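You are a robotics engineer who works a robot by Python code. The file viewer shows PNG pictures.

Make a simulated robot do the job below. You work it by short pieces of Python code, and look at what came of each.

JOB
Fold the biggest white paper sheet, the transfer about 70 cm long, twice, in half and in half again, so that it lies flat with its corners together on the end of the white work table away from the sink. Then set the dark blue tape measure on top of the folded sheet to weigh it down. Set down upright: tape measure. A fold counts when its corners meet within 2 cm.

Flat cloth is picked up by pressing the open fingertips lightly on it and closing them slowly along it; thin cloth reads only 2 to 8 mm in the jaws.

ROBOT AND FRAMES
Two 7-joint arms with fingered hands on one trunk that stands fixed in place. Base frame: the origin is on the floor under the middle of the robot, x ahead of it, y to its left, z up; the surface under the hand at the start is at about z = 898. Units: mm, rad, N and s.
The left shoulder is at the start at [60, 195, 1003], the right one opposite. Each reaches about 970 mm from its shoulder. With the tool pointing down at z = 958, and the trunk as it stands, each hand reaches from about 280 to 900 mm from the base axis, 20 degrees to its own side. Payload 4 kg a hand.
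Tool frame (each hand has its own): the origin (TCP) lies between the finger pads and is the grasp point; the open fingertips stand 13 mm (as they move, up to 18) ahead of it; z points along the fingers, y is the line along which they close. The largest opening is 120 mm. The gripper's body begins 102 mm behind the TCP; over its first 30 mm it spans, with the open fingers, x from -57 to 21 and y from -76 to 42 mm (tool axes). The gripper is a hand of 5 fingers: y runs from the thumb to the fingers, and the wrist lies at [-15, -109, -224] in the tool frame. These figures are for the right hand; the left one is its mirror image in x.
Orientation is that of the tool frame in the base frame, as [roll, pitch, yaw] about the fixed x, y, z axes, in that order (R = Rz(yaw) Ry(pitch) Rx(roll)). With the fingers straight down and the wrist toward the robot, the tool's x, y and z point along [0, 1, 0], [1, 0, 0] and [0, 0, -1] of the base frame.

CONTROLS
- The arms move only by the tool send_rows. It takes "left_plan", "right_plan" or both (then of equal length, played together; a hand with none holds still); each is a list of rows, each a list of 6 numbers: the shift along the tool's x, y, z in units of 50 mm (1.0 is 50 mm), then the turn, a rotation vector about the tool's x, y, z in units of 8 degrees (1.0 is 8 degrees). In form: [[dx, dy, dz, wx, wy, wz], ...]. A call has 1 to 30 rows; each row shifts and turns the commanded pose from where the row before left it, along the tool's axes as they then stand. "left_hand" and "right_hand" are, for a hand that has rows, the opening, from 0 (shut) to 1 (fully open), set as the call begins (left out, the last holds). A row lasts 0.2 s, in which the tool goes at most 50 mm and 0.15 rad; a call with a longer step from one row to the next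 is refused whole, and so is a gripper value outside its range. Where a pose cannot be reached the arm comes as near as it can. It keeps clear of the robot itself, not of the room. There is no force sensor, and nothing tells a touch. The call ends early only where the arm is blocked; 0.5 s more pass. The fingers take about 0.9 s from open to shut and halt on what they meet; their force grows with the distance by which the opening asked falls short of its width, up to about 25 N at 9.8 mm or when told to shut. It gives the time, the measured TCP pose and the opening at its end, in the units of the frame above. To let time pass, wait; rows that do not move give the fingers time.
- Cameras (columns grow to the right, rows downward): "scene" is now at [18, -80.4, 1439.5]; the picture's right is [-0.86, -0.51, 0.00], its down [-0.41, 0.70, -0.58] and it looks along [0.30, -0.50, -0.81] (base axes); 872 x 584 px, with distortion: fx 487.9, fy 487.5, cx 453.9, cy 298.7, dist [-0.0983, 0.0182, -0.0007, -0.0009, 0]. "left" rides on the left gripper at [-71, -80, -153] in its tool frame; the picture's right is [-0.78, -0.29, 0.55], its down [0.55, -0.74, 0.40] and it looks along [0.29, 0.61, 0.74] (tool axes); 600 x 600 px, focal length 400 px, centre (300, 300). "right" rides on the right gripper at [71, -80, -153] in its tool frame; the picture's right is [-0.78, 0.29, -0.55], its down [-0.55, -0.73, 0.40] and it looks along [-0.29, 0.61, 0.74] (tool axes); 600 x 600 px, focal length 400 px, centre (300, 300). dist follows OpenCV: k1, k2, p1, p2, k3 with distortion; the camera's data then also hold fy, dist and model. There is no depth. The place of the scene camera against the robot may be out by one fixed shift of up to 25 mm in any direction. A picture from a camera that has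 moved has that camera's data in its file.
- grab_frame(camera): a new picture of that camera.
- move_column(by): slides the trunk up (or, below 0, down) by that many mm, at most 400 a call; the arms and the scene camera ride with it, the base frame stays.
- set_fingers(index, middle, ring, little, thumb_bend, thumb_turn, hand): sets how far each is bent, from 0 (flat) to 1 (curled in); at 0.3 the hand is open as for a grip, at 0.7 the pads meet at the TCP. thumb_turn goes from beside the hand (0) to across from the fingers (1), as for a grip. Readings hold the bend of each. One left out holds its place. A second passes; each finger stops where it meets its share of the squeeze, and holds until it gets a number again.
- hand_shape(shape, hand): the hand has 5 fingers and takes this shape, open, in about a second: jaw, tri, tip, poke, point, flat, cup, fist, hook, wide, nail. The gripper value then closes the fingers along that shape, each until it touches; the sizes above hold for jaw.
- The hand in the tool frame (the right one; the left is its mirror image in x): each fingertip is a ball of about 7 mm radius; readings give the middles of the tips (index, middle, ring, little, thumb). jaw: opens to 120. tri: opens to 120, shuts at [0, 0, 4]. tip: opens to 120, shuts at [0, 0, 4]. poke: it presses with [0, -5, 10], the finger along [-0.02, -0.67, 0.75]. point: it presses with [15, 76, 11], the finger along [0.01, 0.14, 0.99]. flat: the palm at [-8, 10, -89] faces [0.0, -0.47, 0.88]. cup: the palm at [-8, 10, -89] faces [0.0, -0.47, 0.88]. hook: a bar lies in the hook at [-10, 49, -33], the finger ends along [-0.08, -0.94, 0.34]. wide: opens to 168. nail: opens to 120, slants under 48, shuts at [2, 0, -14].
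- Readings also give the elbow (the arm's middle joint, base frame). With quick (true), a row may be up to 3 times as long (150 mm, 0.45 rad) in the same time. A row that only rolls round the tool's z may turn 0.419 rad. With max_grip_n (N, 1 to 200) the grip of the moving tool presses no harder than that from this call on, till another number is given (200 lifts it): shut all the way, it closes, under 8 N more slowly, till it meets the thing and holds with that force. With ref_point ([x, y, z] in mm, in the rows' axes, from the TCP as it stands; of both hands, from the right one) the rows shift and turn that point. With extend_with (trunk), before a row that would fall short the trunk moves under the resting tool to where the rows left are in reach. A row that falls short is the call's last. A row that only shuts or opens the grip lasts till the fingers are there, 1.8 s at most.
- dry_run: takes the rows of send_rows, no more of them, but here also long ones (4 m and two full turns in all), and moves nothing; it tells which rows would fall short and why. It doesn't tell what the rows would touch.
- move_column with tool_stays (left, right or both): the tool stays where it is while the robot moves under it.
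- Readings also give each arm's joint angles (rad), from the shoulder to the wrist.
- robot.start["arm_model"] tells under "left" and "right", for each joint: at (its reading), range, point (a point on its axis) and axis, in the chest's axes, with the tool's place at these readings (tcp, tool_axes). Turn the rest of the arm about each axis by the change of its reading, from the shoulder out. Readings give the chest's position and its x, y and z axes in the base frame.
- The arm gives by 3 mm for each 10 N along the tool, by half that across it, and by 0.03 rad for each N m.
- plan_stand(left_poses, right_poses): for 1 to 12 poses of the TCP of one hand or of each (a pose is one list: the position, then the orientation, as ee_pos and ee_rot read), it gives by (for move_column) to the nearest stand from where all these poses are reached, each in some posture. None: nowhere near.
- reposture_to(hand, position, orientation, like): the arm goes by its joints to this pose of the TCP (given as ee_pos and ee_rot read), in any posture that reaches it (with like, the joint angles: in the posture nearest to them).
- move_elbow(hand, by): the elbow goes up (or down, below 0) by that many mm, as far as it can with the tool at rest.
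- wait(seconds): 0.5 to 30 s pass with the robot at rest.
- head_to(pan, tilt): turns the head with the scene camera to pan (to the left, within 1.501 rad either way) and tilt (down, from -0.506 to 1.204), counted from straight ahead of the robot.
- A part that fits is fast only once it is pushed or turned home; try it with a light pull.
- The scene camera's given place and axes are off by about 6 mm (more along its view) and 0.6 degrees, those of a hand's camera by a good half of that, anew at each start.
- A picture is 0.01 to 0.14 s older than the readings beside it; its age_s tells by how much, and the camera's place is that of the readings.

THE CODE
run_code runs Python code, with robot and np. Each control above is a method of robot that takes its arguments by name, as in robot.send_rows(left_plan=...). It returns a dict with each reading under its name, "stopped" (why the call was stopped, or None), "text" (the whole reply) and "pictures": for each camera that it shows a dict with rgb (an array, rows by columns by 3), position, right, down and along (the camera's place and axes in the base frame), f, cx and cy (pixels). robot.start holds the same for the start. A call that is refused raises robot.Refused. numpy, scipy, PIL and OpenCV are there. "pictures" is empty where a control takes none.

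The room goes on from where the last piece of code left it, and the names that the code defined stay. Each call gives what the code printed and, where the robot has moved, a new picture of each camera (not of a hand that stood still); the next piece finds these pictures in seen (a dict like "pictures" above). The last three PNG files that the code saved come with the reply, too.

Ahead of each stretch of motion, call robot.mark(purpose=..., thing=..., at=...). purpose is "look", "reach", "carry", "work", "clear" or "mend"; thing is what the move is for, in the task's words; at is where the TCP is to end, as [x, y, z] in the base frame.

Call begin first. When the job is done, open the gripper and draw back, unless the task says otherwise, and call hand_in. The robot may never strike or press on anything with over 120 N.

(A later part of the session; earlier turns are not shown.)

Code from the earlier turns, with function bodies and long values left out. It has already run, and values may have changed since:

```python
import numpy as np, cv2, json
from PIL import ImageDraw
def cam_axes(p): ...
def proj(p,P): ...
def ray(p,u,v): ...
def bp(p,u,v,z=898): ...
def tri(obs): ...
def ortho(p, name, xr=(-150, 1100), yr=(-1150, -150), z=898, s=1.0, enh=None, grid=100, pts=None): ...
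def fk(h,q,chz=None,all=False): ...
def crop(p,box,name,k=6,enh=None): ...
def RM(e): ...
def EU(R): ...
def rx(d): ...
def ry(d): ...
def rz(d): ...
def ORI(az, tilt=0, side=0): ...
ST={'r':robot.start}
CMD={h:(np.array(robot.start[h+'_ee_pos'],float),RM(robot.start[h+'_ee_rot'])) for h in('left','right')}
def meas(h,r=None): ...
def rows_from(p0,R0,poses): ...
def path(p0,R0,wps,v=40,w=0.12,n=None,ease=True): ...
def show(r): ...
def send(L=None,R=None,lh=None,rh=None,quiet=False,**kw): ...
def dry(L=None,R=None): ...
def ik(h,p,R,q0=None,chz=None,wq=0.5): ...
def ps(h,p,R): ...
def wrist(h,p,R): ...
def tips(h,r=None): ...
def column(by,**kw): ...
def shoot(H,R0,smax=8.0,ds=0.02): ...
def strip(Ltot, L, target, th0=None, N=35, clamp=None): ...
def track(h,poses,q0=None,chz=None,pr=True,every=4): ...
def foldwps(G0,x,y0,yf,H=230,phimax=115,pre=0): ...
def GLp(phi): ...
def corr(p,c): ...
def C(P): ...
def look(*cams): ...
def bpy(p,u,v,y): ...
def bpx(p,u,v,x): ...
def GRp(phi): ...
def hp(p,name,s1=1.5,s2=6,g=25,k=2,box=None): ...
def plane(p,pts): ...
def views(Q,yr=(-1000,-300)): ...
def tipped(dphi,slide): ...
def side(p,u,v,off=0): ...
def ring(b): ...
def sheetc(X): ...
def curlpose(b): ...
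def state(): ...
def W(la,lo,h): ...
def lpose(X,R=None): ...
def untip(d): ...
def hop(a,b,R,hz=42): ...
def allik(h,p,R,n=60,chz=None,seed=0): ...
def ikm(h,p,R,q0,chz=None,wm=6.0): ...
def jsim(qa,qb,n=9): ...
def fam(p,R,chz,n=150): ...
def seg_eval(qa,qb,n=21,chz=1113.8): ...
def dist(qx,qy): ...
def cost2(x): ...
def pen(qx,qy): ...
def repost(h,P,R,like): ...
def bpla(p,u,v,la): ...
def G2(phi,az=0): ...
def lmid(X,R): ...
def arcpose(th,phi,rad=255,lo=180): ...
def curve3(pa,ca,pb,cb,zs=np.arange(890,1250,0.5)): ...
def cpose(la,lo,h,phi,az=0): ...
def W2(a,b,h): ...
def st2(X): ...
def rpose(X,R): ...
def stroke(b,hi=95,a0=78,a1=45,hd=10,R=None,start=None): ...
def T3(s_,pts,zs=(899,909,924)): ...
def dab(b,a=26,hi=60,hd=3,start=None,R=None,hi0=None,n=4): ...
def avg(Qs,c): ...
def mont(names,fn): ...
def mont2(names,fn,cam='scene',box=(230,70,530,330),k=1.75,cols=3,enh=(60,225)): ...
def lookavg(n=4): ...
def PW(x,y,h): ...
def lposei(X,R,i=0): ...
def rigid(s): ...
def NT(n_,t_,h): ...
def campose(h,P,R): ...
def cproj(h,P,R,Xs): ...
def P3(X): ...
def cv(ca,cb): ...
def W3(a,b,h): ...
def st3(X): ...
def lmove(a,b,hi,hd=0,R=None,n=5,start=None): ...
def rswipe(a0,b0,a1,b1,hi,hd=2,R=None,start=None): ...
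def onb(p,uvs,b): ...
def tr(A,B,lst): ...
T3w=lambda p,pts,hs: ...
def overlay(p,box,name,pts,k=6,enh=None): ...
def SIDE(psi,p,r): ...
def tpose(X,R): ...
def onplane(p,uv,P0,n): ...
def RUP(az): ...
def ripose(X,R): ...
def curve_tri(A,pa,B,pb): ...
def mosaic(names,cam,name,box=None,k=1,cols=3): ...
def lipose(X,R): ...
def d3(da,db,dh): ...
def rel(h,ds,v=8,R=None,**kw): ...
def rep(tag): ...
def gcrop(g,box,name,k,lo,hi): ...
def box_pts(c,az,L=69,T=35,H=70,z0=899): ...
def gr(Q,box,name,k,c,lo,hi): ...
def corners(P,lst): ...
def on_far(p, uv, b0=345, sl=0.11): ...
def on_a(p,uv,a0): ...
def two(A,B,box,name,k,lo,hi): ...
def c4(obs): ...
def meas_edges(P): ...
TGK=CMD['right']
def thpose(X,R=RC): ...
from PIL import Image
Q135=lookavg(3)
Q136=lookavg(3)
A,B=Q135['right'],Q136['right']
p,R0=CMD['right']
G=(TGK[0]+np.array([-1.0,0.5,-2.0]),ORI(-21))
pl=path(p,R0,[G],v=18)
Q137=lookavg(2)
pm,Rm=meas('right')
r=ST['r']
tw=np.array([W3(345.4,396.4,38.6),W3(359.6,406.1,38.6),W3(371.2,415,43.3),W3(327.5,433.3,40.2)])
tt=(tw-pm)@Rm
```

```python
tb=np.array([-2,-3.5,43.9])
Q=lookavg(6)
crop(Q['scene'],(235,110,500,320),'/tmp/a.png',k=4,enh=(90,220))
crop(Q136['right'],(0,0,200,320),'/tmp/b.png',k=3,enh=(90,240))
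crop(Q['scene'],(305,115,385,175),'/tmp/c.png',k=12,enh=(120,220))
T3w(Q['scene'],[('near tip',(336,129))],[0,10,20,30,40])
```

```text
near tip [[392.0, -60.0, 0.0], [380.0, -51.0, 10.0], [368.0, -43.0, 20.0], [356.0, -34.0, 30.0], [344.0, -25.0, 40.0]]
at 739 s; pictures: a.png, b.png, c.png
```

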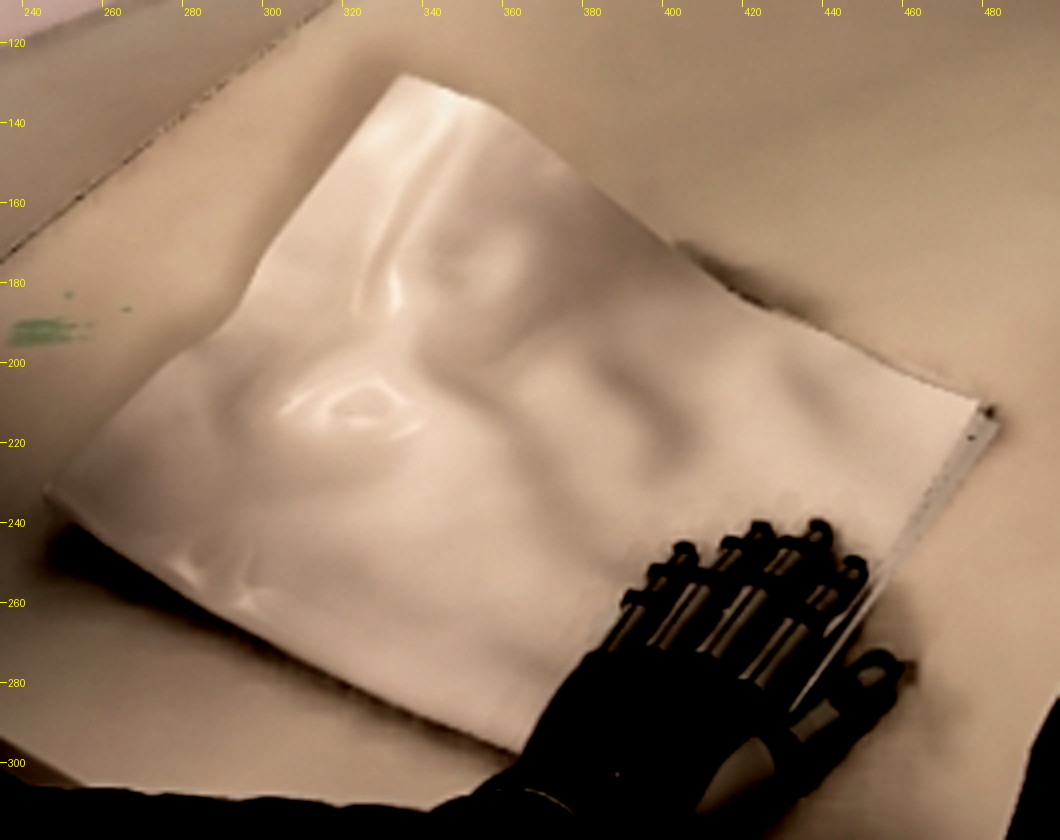

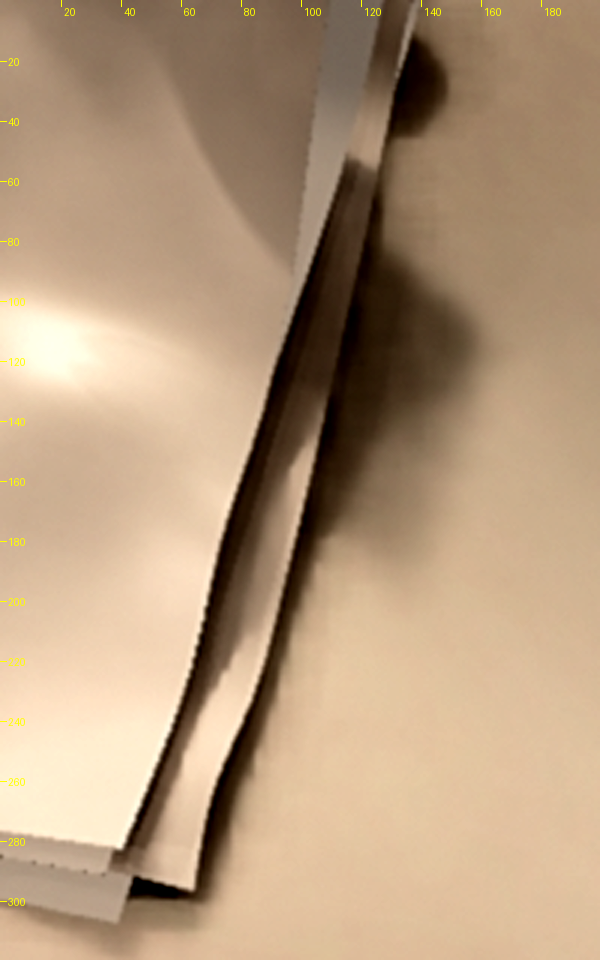

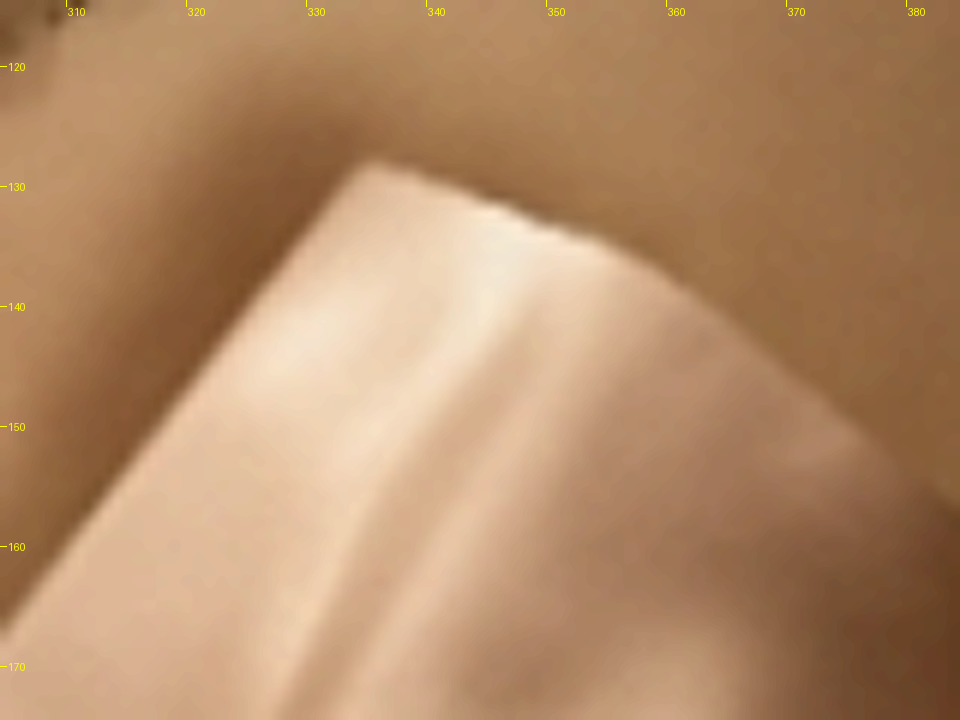

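```python
import re
names=sorted([n for n in globals() if re.fullmatch(r'Q\d+[a-z]?',n)],key=lambda s:int(re.sub(r'\D','',s)))
X=W3(305,0,30)
for n in names:
    q=globals()[n]
    if not isinstance(q,dict) or int(re.sub(r'\D','',n))<85: continue
    out=[]
    for c in ('right','left'):
        if c in q:
            try:
                uv=np.array(proj(q[c],X)).ravel()[:2]
                dep=(X-np.array(q[c]['position']))@np.array(q[c]['along'])
                if dep>0 and 0<uv[0]<600 and 0<uv[1]<600: out.append((c,uv.round().tolist(),round(dep),st3(np.array(q[c]['position'])).round().tolist()))
            except Exception as e: out.append(str(e))
    if out: print(n,out)
T3w(Q['scene'],[('centre',(245.5,233)),('near tip',(335,127.5)),('B2',(479.5,209.5))],[0,10,20,30,40,50,60,70])
```

```text
Q85 [('right', [377.0, 44.0], 446, [265.0, 508.0, 195.0])]
Q86 [('right', [351.0, 73.0], 477, [268.0, 509.0, 239.0])]
Q87 [('right', [66.0, 172.0], 266, [124.0, 92.0, 276.0])]
Q88 [('right', [113.0, 118.0], 221, [125.0, 73.0, 209.0])]
Q89 [('right', [201.0, 192.0], 235, [130.0, 13.0, 209.0])]
Q90 [('right', [231.0, 203.0], 230, [134.0, -5.0, 198.0])]
Q91 [('right', [62.0, 181.0], 264, [131.0, 91.0, 278.0])]
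Q92 [('right', [82.0, 97.0], 209, [132.0, 88.0, 204.0])]
Q93 [('right', [137.0, 141.0], 219, [133.0, 56.0, 205.0])]
Q94 [('right', [139.0, 133.0], 214, [133.0, 56.0, 198.0])]
Q95 [('right', [139.0, 132.0], 212, [134.0, 55.0, 197.0])]
Q96 [('right', [138.0, 132.0], 212, [134.0, 55.0, 197.0]), ('left', [10.0, 345.0], 418, [-63.0, 360.0, 93.0])]
Q97 [('right', [138.0, 132.0], 212, [134.0, 55.0, 197.0]), ('left', [52.0, 365.0], 445, [-65.0, 362.0, 140.0])]
Q98 [('right', [118.0, 115.0], 210, [132.0, 68.0, 198.0]), ('left', [52.0, 364.0], 445, [-65.0, 362.0, 140.0])]
Q99 [('left', [75.0, 334.0], 497, [-123.0, 360.0, 148.0])]
Q100 [('left', [22.0, 334.0], 440, [-86.0, 362.0, 99.0])]
Q101 [('left', [8.0, 338.0], 418, [-66.0, 358.0, 88.0])]
Q102 [('left', [8.0, 338.0], 418, [-66.0, 358.0, 88.0])]
Q103 [('left', [8.0, 338.0], 418, [-66.0, 358.0, 88.0])]
Q104 [('left', [2.0, 345.0], 403, [-51.0, 353.0, 86.0])]
Q116 [('left', [22.0, 332.0], 425, [-74.0, 348.0, 95.0])]
Q117 [('left', [22.0, 332.0], 425, [-74.0, 348.0, 95.0])]
Q118 [('left', [22.0, 332.0], 425, [-74.0, 348.0, 95.0])]
Q119 [('left', [5.0, 328.0], 413, [-69.0, 349.0, 78.0])]
Q120 [('left', [5.0, 328.0], 413, [-69.0, 349.0, 78.0])]
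Q121 [('left', [9.0, 331.0], 414, [-68.0, 349.0, 85.0])]
Q122 [('left', [10.0, 331.0], 415, [-68.0, 349.0, 85.0])]
Q123 [('left', [10.0, 331.0], 415, [-68.0, 349.0, 85.0])]
Q124 [('left', [10.0, 331.0], 414, [-67.0, 349.0, 85.0])]
Q125 [('left', [16.0, 343.0], 417, [-67.0, 353.0, 58.0])]
Q126 [('left', [14.0, 338.0], 415, [-67.0, 350.0, 53.0])]
Q127 [('left', [14.0, 338.0], 415, [-68.0, 350.0, 53.0])]
Q128 [('left', [12.0, 349.0], 411, [-59.0, 355.0, 59.0])]
Q129 [('left', [8.0, 350.0], 402, [-51.0, 351.0, 56.0])]
Q130 [('left', [4.0, 348.0], 401, [-50.0, 352.0, 52.0])]
Q131 [('left', [9.0, 351.0], 403, [-51.0, 352.0, 58.0])]
Q132 [('left', [9.0, 351.0], 403, [-51.0, 352.0, 59.0])]
Q133 [('left', [38.0, 318.0], 455, [-111.0, 349.0, 60.0])]
Q134 [('left', [33.0, 316.0], 451, [-110.0, 349.0, 50.0])]
Q135 [('left', [32.0, 315.0], 450, [-110.0, 349.0, 50.0])]
Q136 [('left', [32.0, 315.0], 451, [-109.0, 349.0, 50.0])]
Q137 [('left', [32.0, 315.0], 451, [-110.0, 349.0, 50.0])]
centre [[51.0, -66.0, 0.0], [44.0, -58.0, 10.0], [37.0, -49.0, 20.0], [30.0, -40.0, 30.0], [24.0, -31.0, 40.0], [17.0, -22.0, 50.0], [10.0, -14.0, 60.0], [3.0, -5.0, 70.0]]
near tip [[396.0, -65.0, 0.0], [384.0, -56.0, 10.0], [372.0, -47.0, 20.0], [360.0, -39.0, 30.0], [348.0, -30.0, 40.0], [336.0, -21.0, 50.0], [324.0, -12.0, 60.0], [312.0, -4.0, 70.0]]
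B2 [[258.0, 322.0, 0.0], [248.0, 325.0, 10.0], [238.0, 328.0, 20.0], [227.0, 330.0, 30.0], [217.0, 333.0, 40.0], [207.0, 336.0, 50.0], [197.0, 339.0, 60.0], [187.0, 342.0, 70.0]]
at 739 s; pictures: none, as the robot has not moved
```

```python
ims=[]
for n in ['Q85','Q86','Q87','Q91','Q97','Q98']:
    ims.append(globals()[n]['right']['rgb'])
im=np.vstack([np.hstack(ims[:3]),np.hstack(ims[3:])])
Image.fromarray(np.clip((im.astype(float)-60)*255/180,0,255).astype(np.uint8)).save('/tmp/a.png')
ims=[]
for n in ['Q85','Q86','Q97','Q99','Q105','Q110']:
    q=globals()[n]
    ims.append(cv2.resize(q['scene']['rgb'][90:330,220:520],None,fx=2,fy=2,interpolation=cv2.INTER_CUBIC))
im=np.vstack([np.hstack(ims[:3]),np.hstack(ims[3:])])
Image.fromarray(np.clip((im.astype(float)-60)*255/170,0,255).astype(np.uint8)).save('/tmp/b.png')
```

```text
at 739 s; pictures: a.png, b.png
```

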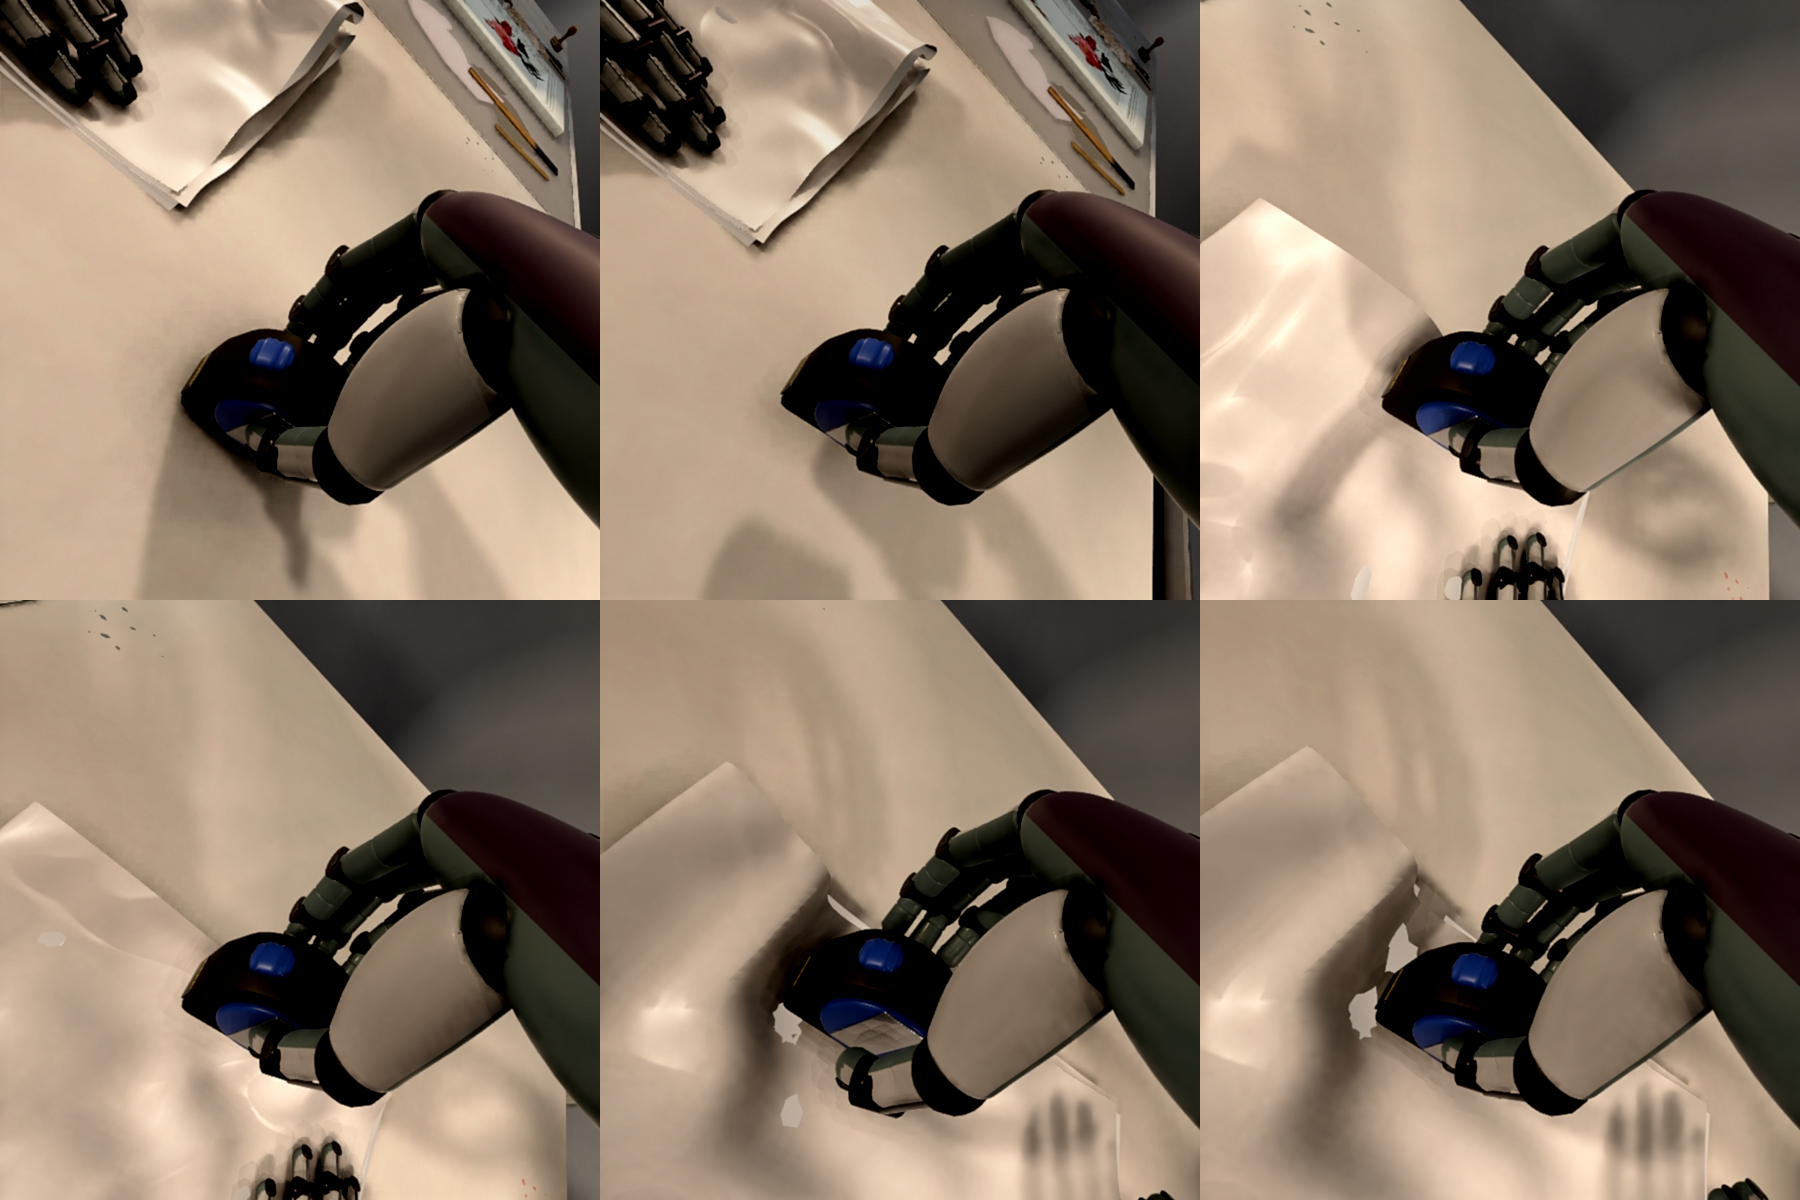

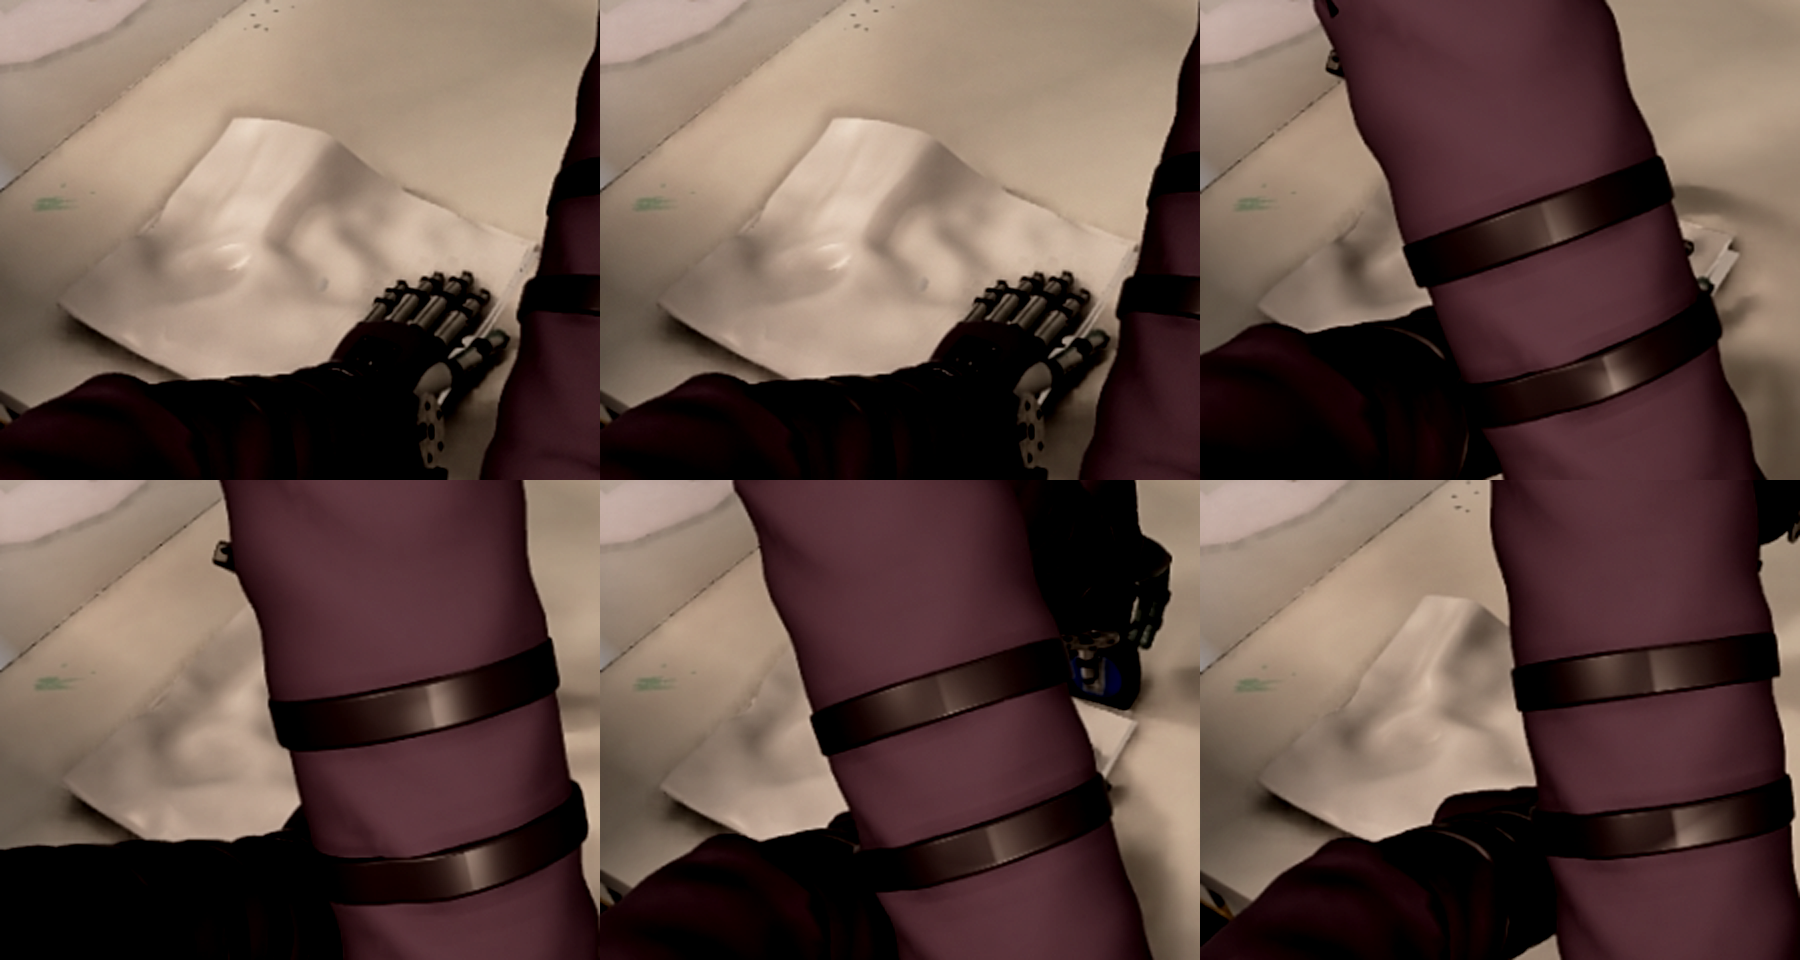

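```python
S=Q['scene']
sc=[(479.5,209.5),(460,202),(440,191),(420,183),(400,169),(390,161),(380,152),(370,145),(360,137.5),(350,133),(335,127.5)]
I=None
pts=[]
im=cv2.resize(np.clip((Q136['right']['rgb'][0:320,0:200].astype(float)-90)*255/150,0,255).astype(np.uint8),None,fx=3,fy=3,interpolation=cv2.INTER_CUBIC)
I=Image.fromarray(im); d=ImageDraw.Draw(I)
for i,uv in enumerate(sc):
    for h in range(0,90,10):
        X=bp(S,*uv,z=899+h); u,v=np.array(proj(Q136['right'],X)).ravel()[:2]
        d.ellipse([u*3-2,v*3-2,u*3+2,v*3+2],outline=(255,0,0)); d.text((u*3+2,v*3-10),f'{i}:{h}',fill=(0,90,255))
I.save('/tmp/a.png')
overlay(S,(320,110,500,230),'/tmp/b.png',[(str(i),bp(S,*uv,z=899)) for i,uv in enumerate(sc)],k=6,enh=(110,220))
```

```text
at 739 s; pictures: a.png, b.png
```

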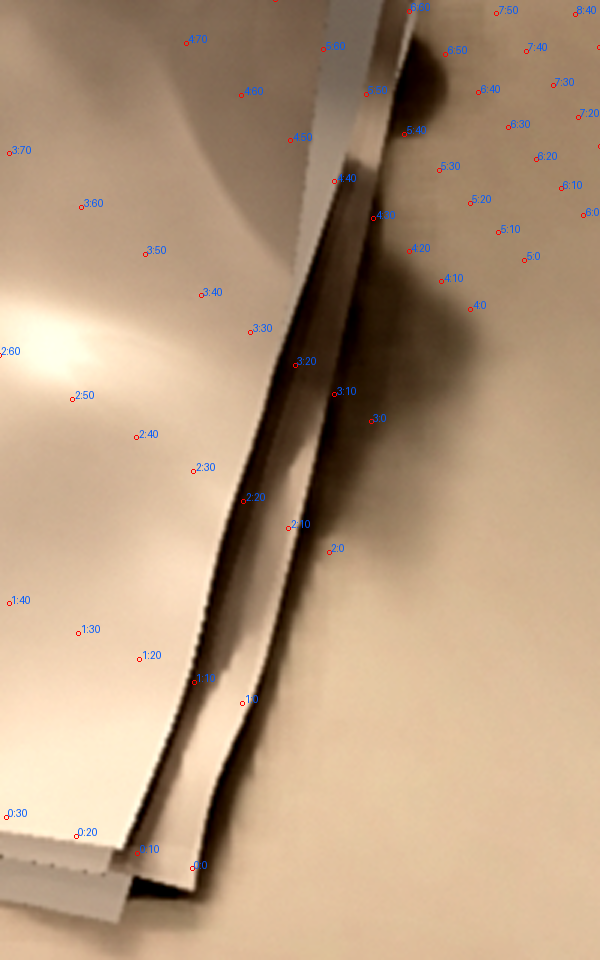

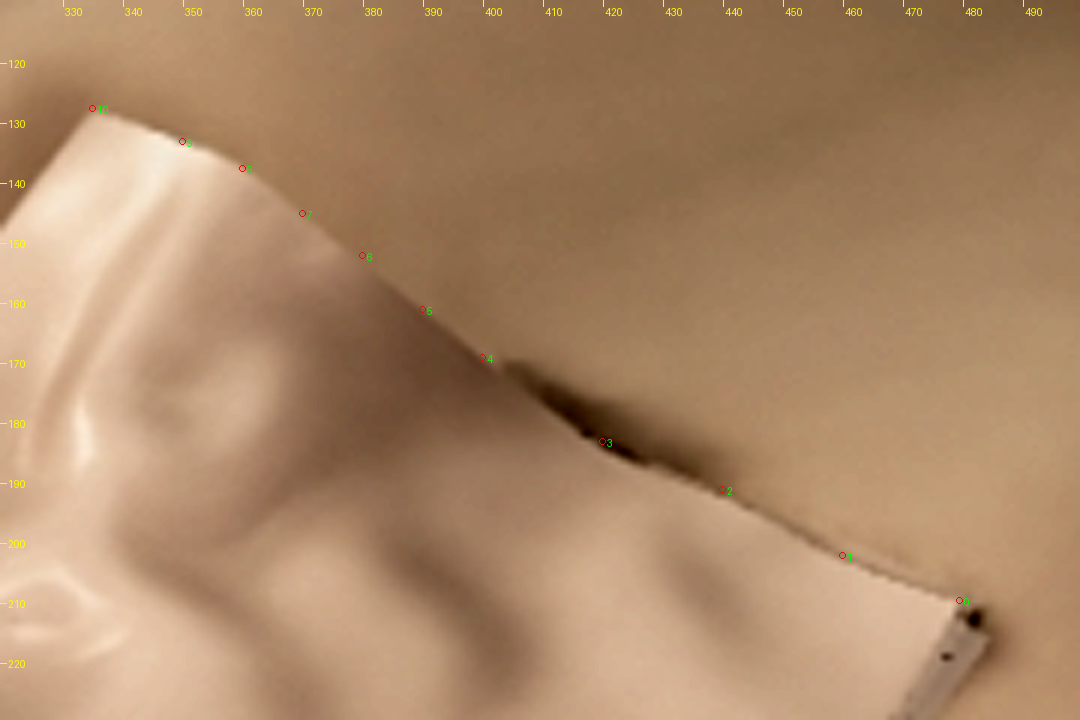

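```python
sel=[n for n in names if 104<=int(re.sub(r'\D','',n))<=137 and isinstance(globals()[n],dict) and 'scene' in globals()[n]]
print(sel)
ims=[]
for n in sel:
    q=globals()[n]
    im=cv2.resize(q['scene']['rgb'][100:320,230:430],None,fx=1.3,fy=1.3,interpolation=cv2.INTER_CUBIC)
    im=np.clip((im.astype(float)-60)*255/170,0,255).astype(np.uint8)
    im=np.ascontiguousarray(im); cv2.putText(im,n,(4,16),cv2.FONT_HERSHEY_SIMPLEX,0.55,(255,255,0),2)
    ims.append(im)
while len(ims)%7: ims.append(np.zeros_like(ims[0]))
Image.fromarray(np.vstack([np.hstack(ims[i:i+7]) for i in range(0,len(ims),7)])).save('/tmp/a.png')
```

```text
['Q104', 'Q105', 'Q106', 'Q107', 'Q108', 'Q109', 'Q110', 'Q111', 'Q112', 'Q113', 'Q114', 'Q115', 'Q116', 'Q117', 'Q118', 'Q119', 'Q120', 'Q121', 'Q122', 'Q123', 'Q124', 'Q125', 'Q126', 'Q127', 'Q128', 'Q129', 'Q130', 'Q131', 'Q132', 'Q133', 'Q134', 'Q135', 'Q136', 'Q137']
at 739 s; pictures: a.png
```

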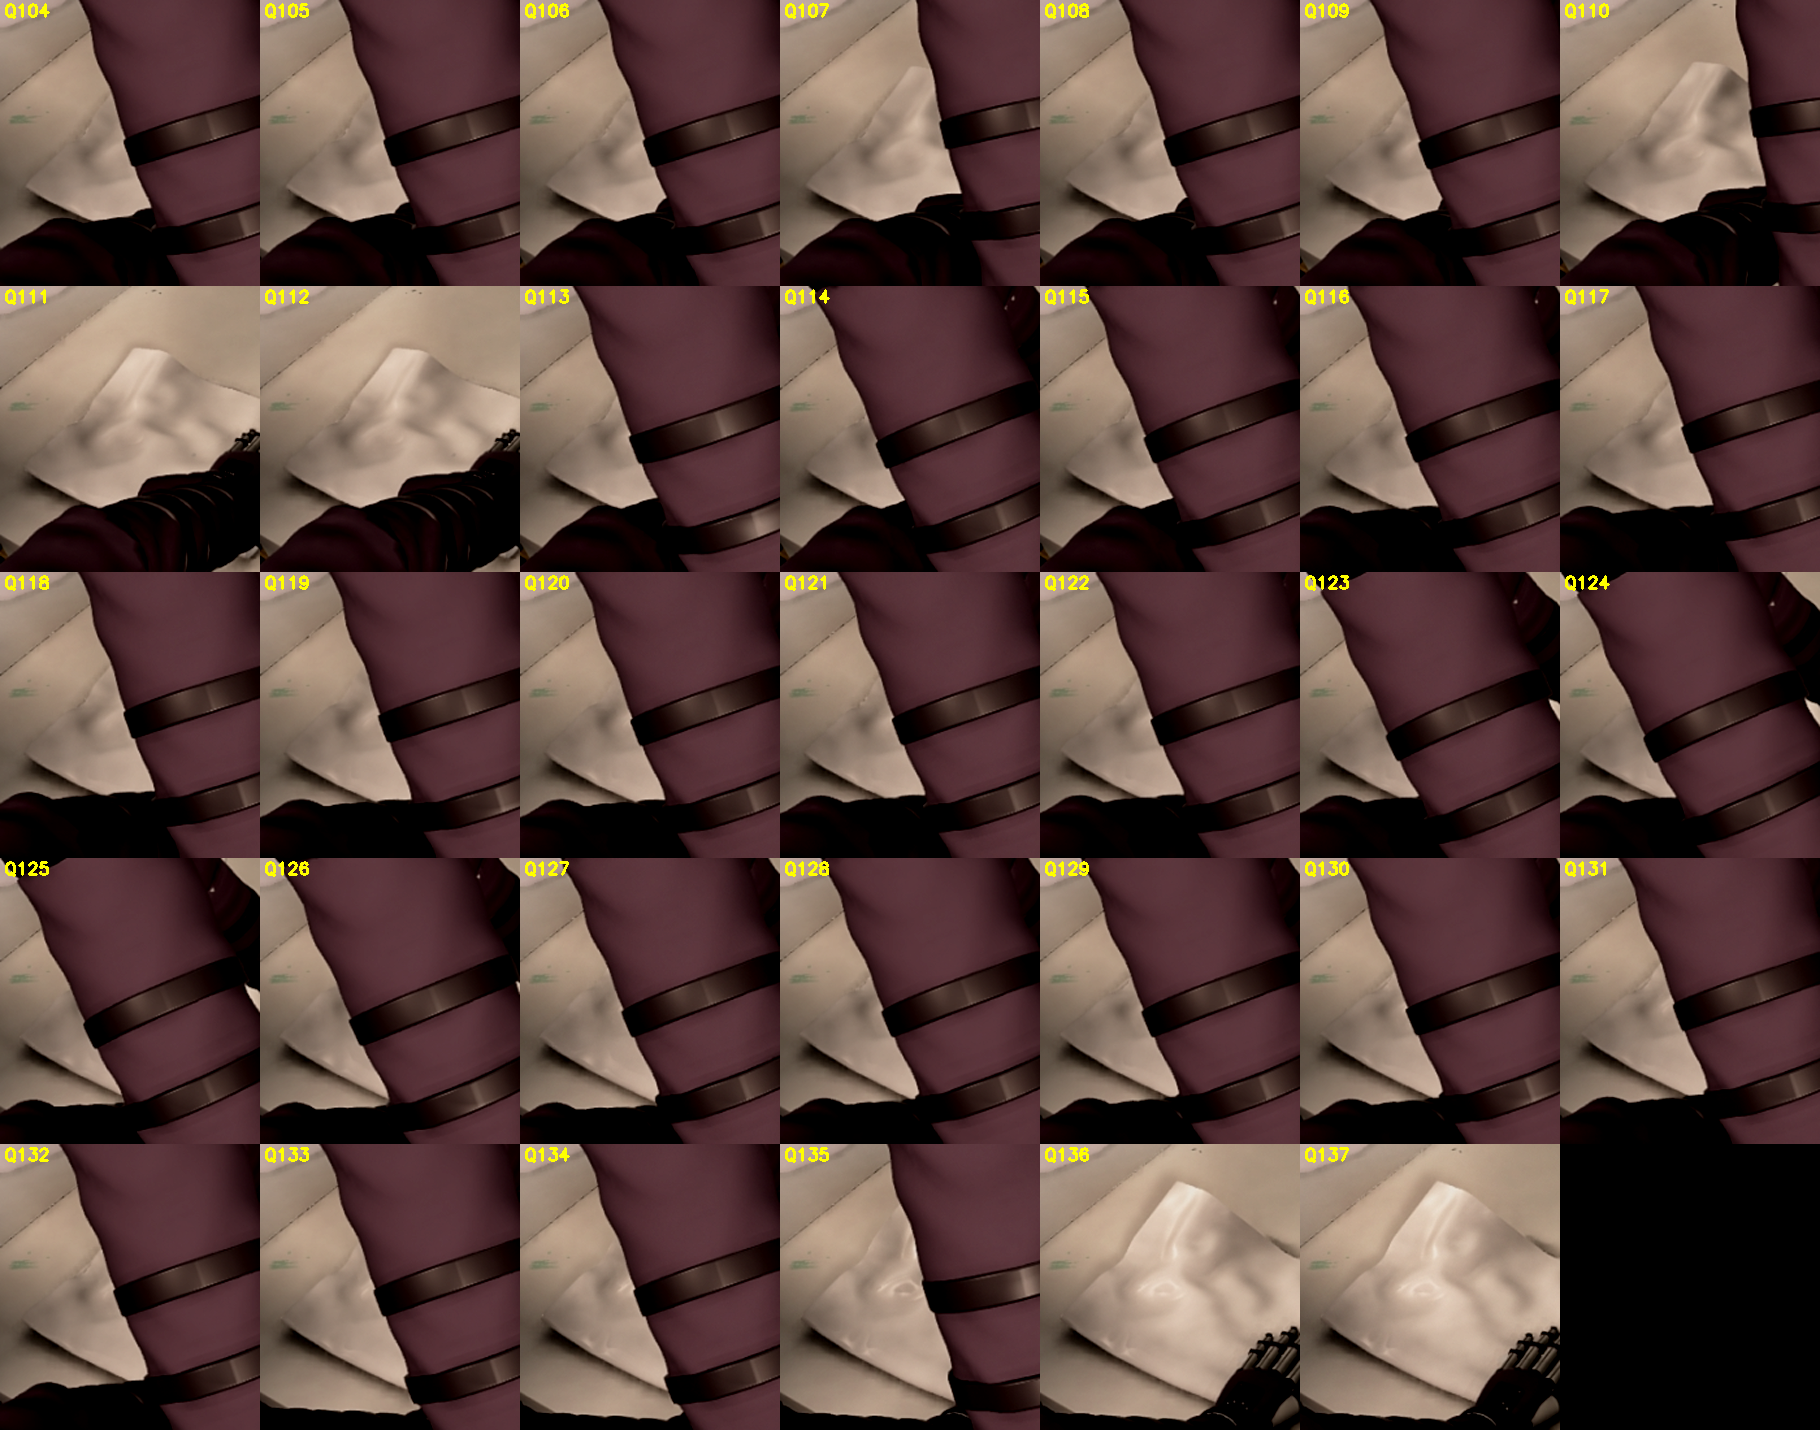

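```python
p,R0=CMD['right']
off=meas('right')[0]-p
def tp(X,R): 
    a=tpose(X,R); return (a[0]-off*np.array([1,1,0.5]),a[1])
wps=[(p+np.array([0,0,35.]),R0),tp(W3(305,372,62),ORI(-42)),tp(W3(240,305,58),ORI(-68)),tp(W3(212,279,32),ORI(-78))]
pl=path(p,R0,wps,v=25,w=0.10)
print(len(pl),dry(R=pl))
robot.mark(purpose='carry',thing='dark blue tape measure',at=tp(W3(212,279,3),ORI(-78))[0].tolist())
r=send(R=pl)
rep('')
Q138=lookavg(3)
pm,Rm=meas('right'); print(st3(pm+Rm@tb))
```

```text
13 every row is in reach
right fingertips at the last pose, as now bent (base frame): [[363.0, -653.0, 970.0], [346.0, -654.0, 970.0], [331.0, -656.0, 975.0], [316.0, -659.0, 990.0], [351.0, -612.0, 971.0]]
left [ 314.  -457.3  838.1] [ 2.762 -0.031  0.105] w 45.3 err [0.9 1.5 4.5] 0.4 q [-0.94  1.26  0.26  1.67 -0.1  -0.41 -0.46] elb [ 258.  -51. 1290.]
right [ 356.  -636.6  975.7] [3.139 0.    0.213] w 19.4 err [1.9 0.3 1.4] 0.3 q [ 0.48  0.06 -0.4   2.25 -1.75  0.43  2.01] elb [ 100. -351. 1439.]
clock 742.5 chest [1.0, -1.7, 1125.9] stopped None
 [0.0, 0.0, 0.0, 0.0, 0.34, 0.0] [0.65, 0.65, 0.66, 0.69, 0.6, 1.0]
[[128.3, 306.1, 6.1], [142.6, 284.8, 6.7], [133.7, 260.4, 7.1], [106.3, 237.2, 12.4], [77.4, 337.7, 14.6]]
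[[228.3, 268.8, 72.1], [228.6, 287.4, 71.5], [229.6, 302.5, 76.7], [227.4, 317.7, 91.7], [187.7, 277.0, 72.5]]
[210.7 277.5  32.8]
at 742 s; pictures: scene, right
```

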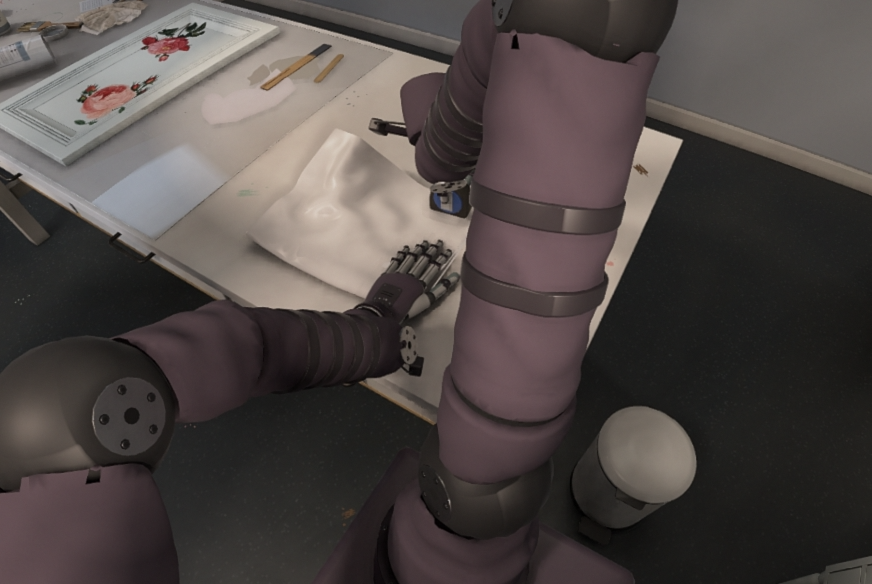

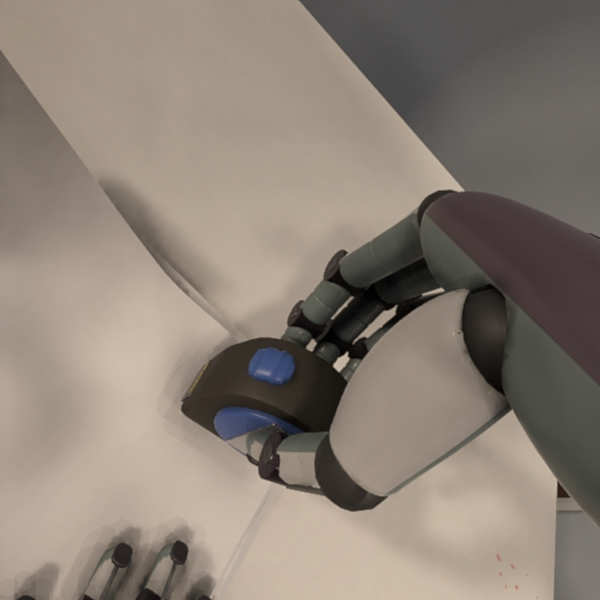

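```python
r=send(R=rel('right',[(0.5,0.5,-18),(1,1,-30.5)],v=7))
rep('')
Q139=lookavg(3)
pm,Rm=meas('right'); print(st3(pm+Rm@tb))
crop(Q139['left'],(180,20,380,220),'/tmp/b.png',k=5)
```

```text
left [ 315.2 -456.7  838.3] [ 2.761 -0.031  0.106] w 45.3 err [2.1 2.1 4.7] 0.5 q [-0.94  1.26  0.26  1.67 -0.1  -0.41 -0.46] elb [ 258.  -51. 1290.]
right [ 354.7 -639.1  945.5] [-3.141e+00 -1.000e-03  2.120e-01] w 19.0 err [ 1.4 -1.   1.7] 0.2 q [ 0.44  0.13 -0.53  2.25 -1.96  0.37  2.22] elb [ 125. -363. 1431.]
clock 744.1 chest [1.0, -1.6, 1125.9] stopped None
 [0.0, 0.0, 0.0, 0.0, 0.34, 0.0] [0.64, 0.65, 0.66, 0.69, 0.6, 1.0]
[[127.9, 305.3, 7.2], [142.2, 283.4, 7.1], [133.2, 259.0, 7.4], [105.8, 235.8, 12.6], [77.0, 336.3, 14.9]]
[[230.5, 270.5, 41.9], [230.8, 289.1, 41.3], [231.2, 304.4, 46.3], [229.7, 319.4, 61.5], [189.9, 278.6, 42.4]]
[212.8 279.2   2.6]
at 744 s; pictures: scene, right, b.png
```

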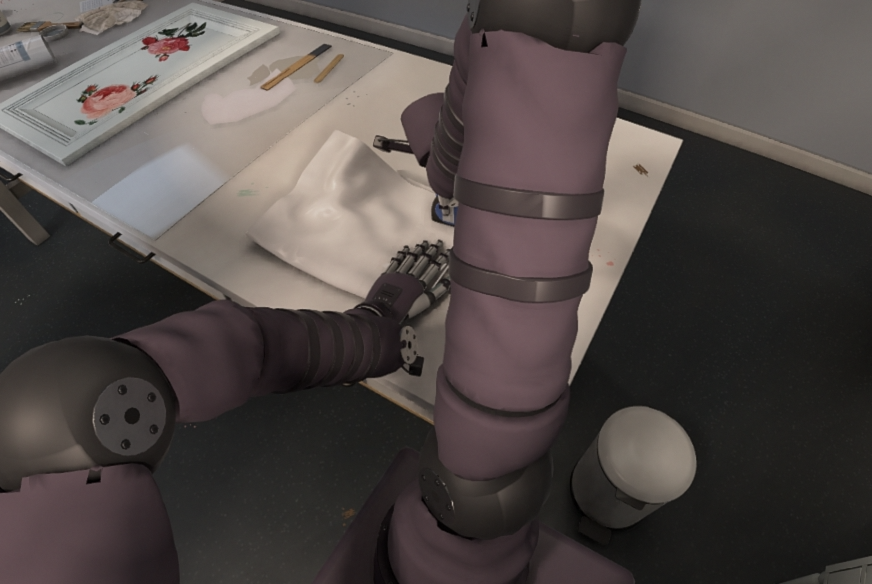

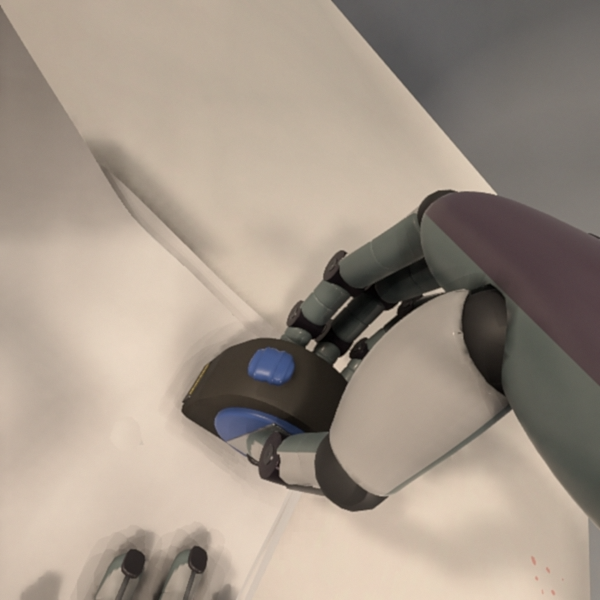

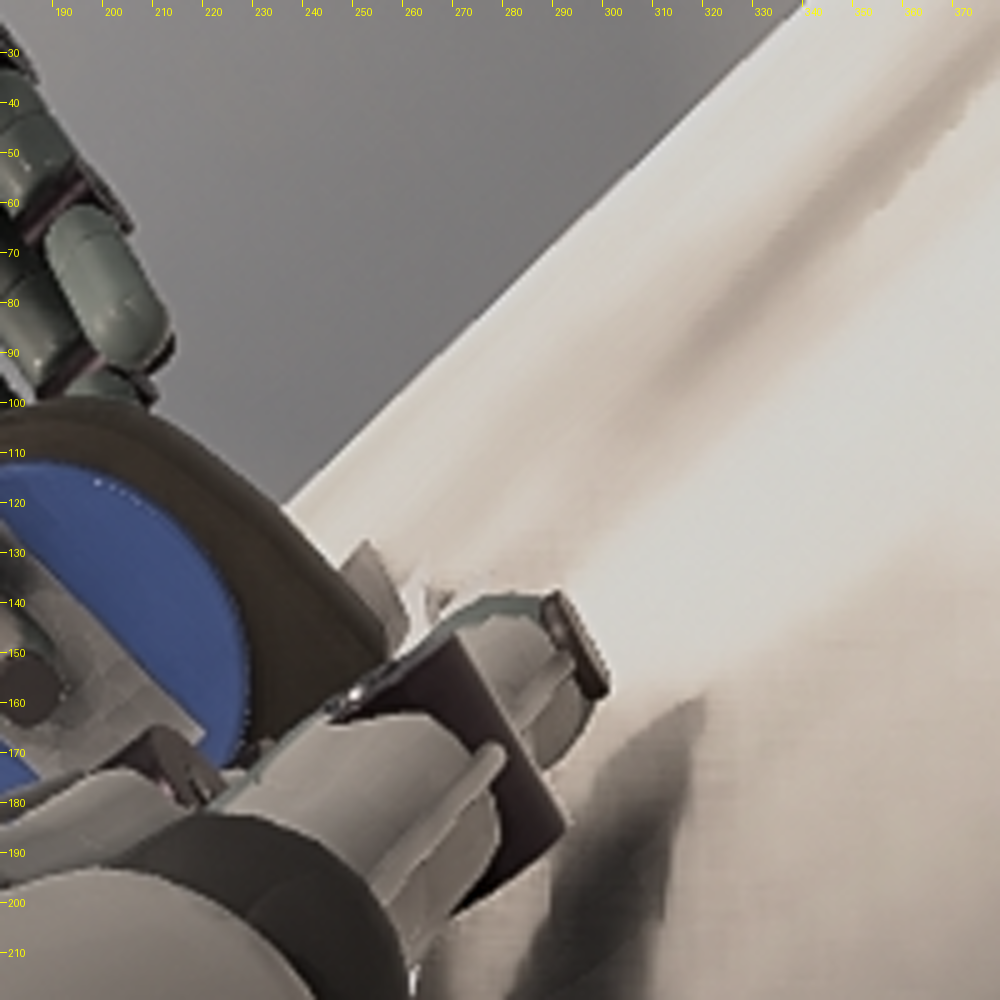

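```python
robot.mark(purpose='clear',thing='white paper sheet',at=(CMD['left'][0]+d3(-15,0,70)).tolist())
r=send(L=rel('left',[(0,0,15),(-5,0,40),(-15,0,70)],v=10))
rep('')
Q140=lookavg(4)
crop(Q140['left'],(200,60,380,240),'/tmp/b.png',k=5)
crop(Q140['scene'],(235,110,500,340),'/tmp/a.png',k=4,enh=(90,220))
```

```text
left [ 312.3 -441.6  907.5] [ 2.767 -0.027  0.104] w 45.3 err [1.8 2.4 3.9] 0.4 q [-0.96  1.09  0.26  1.76 -0.05 -0.33 -0.45] elb [ 240.  -18. 1345.]
right [ 354.8 -639.2  945.4] [-3.141e+00 -1.000e-03  2.120e-01] w 19.0 err [ 1.5 -1.1  1.6] 0.2 q [ 0.44  0.13 -0.53  2.25 -1.96  0.37  2.22] elb [ 125. -363. 1431.]
clock 746.5 chest [1.0, -1.6, 1125.8] stopped None
 [0.0, 0.0, 0.0, 0.0, 0.34, 0.0] [0.64, 0.65, 0.66, 0.69, 0.6, 1.0]
[[112.0, 305.8, 75.5], [127.3, 282.5, 73.6], [118.0, 259.6, 75.3], [90.9, 235.9, 81.2], [62.0, 336.4, 84.0]]
[[230.7, 270.4, 41.8], [230.9, 289.0, 41.2], [231.3, 304.3, 46.2], [229.8, 319.3, 61.4], [190.0, 278.6, 42.3]]
at 747 s; pictures: scene, left, b.png, a.png
```

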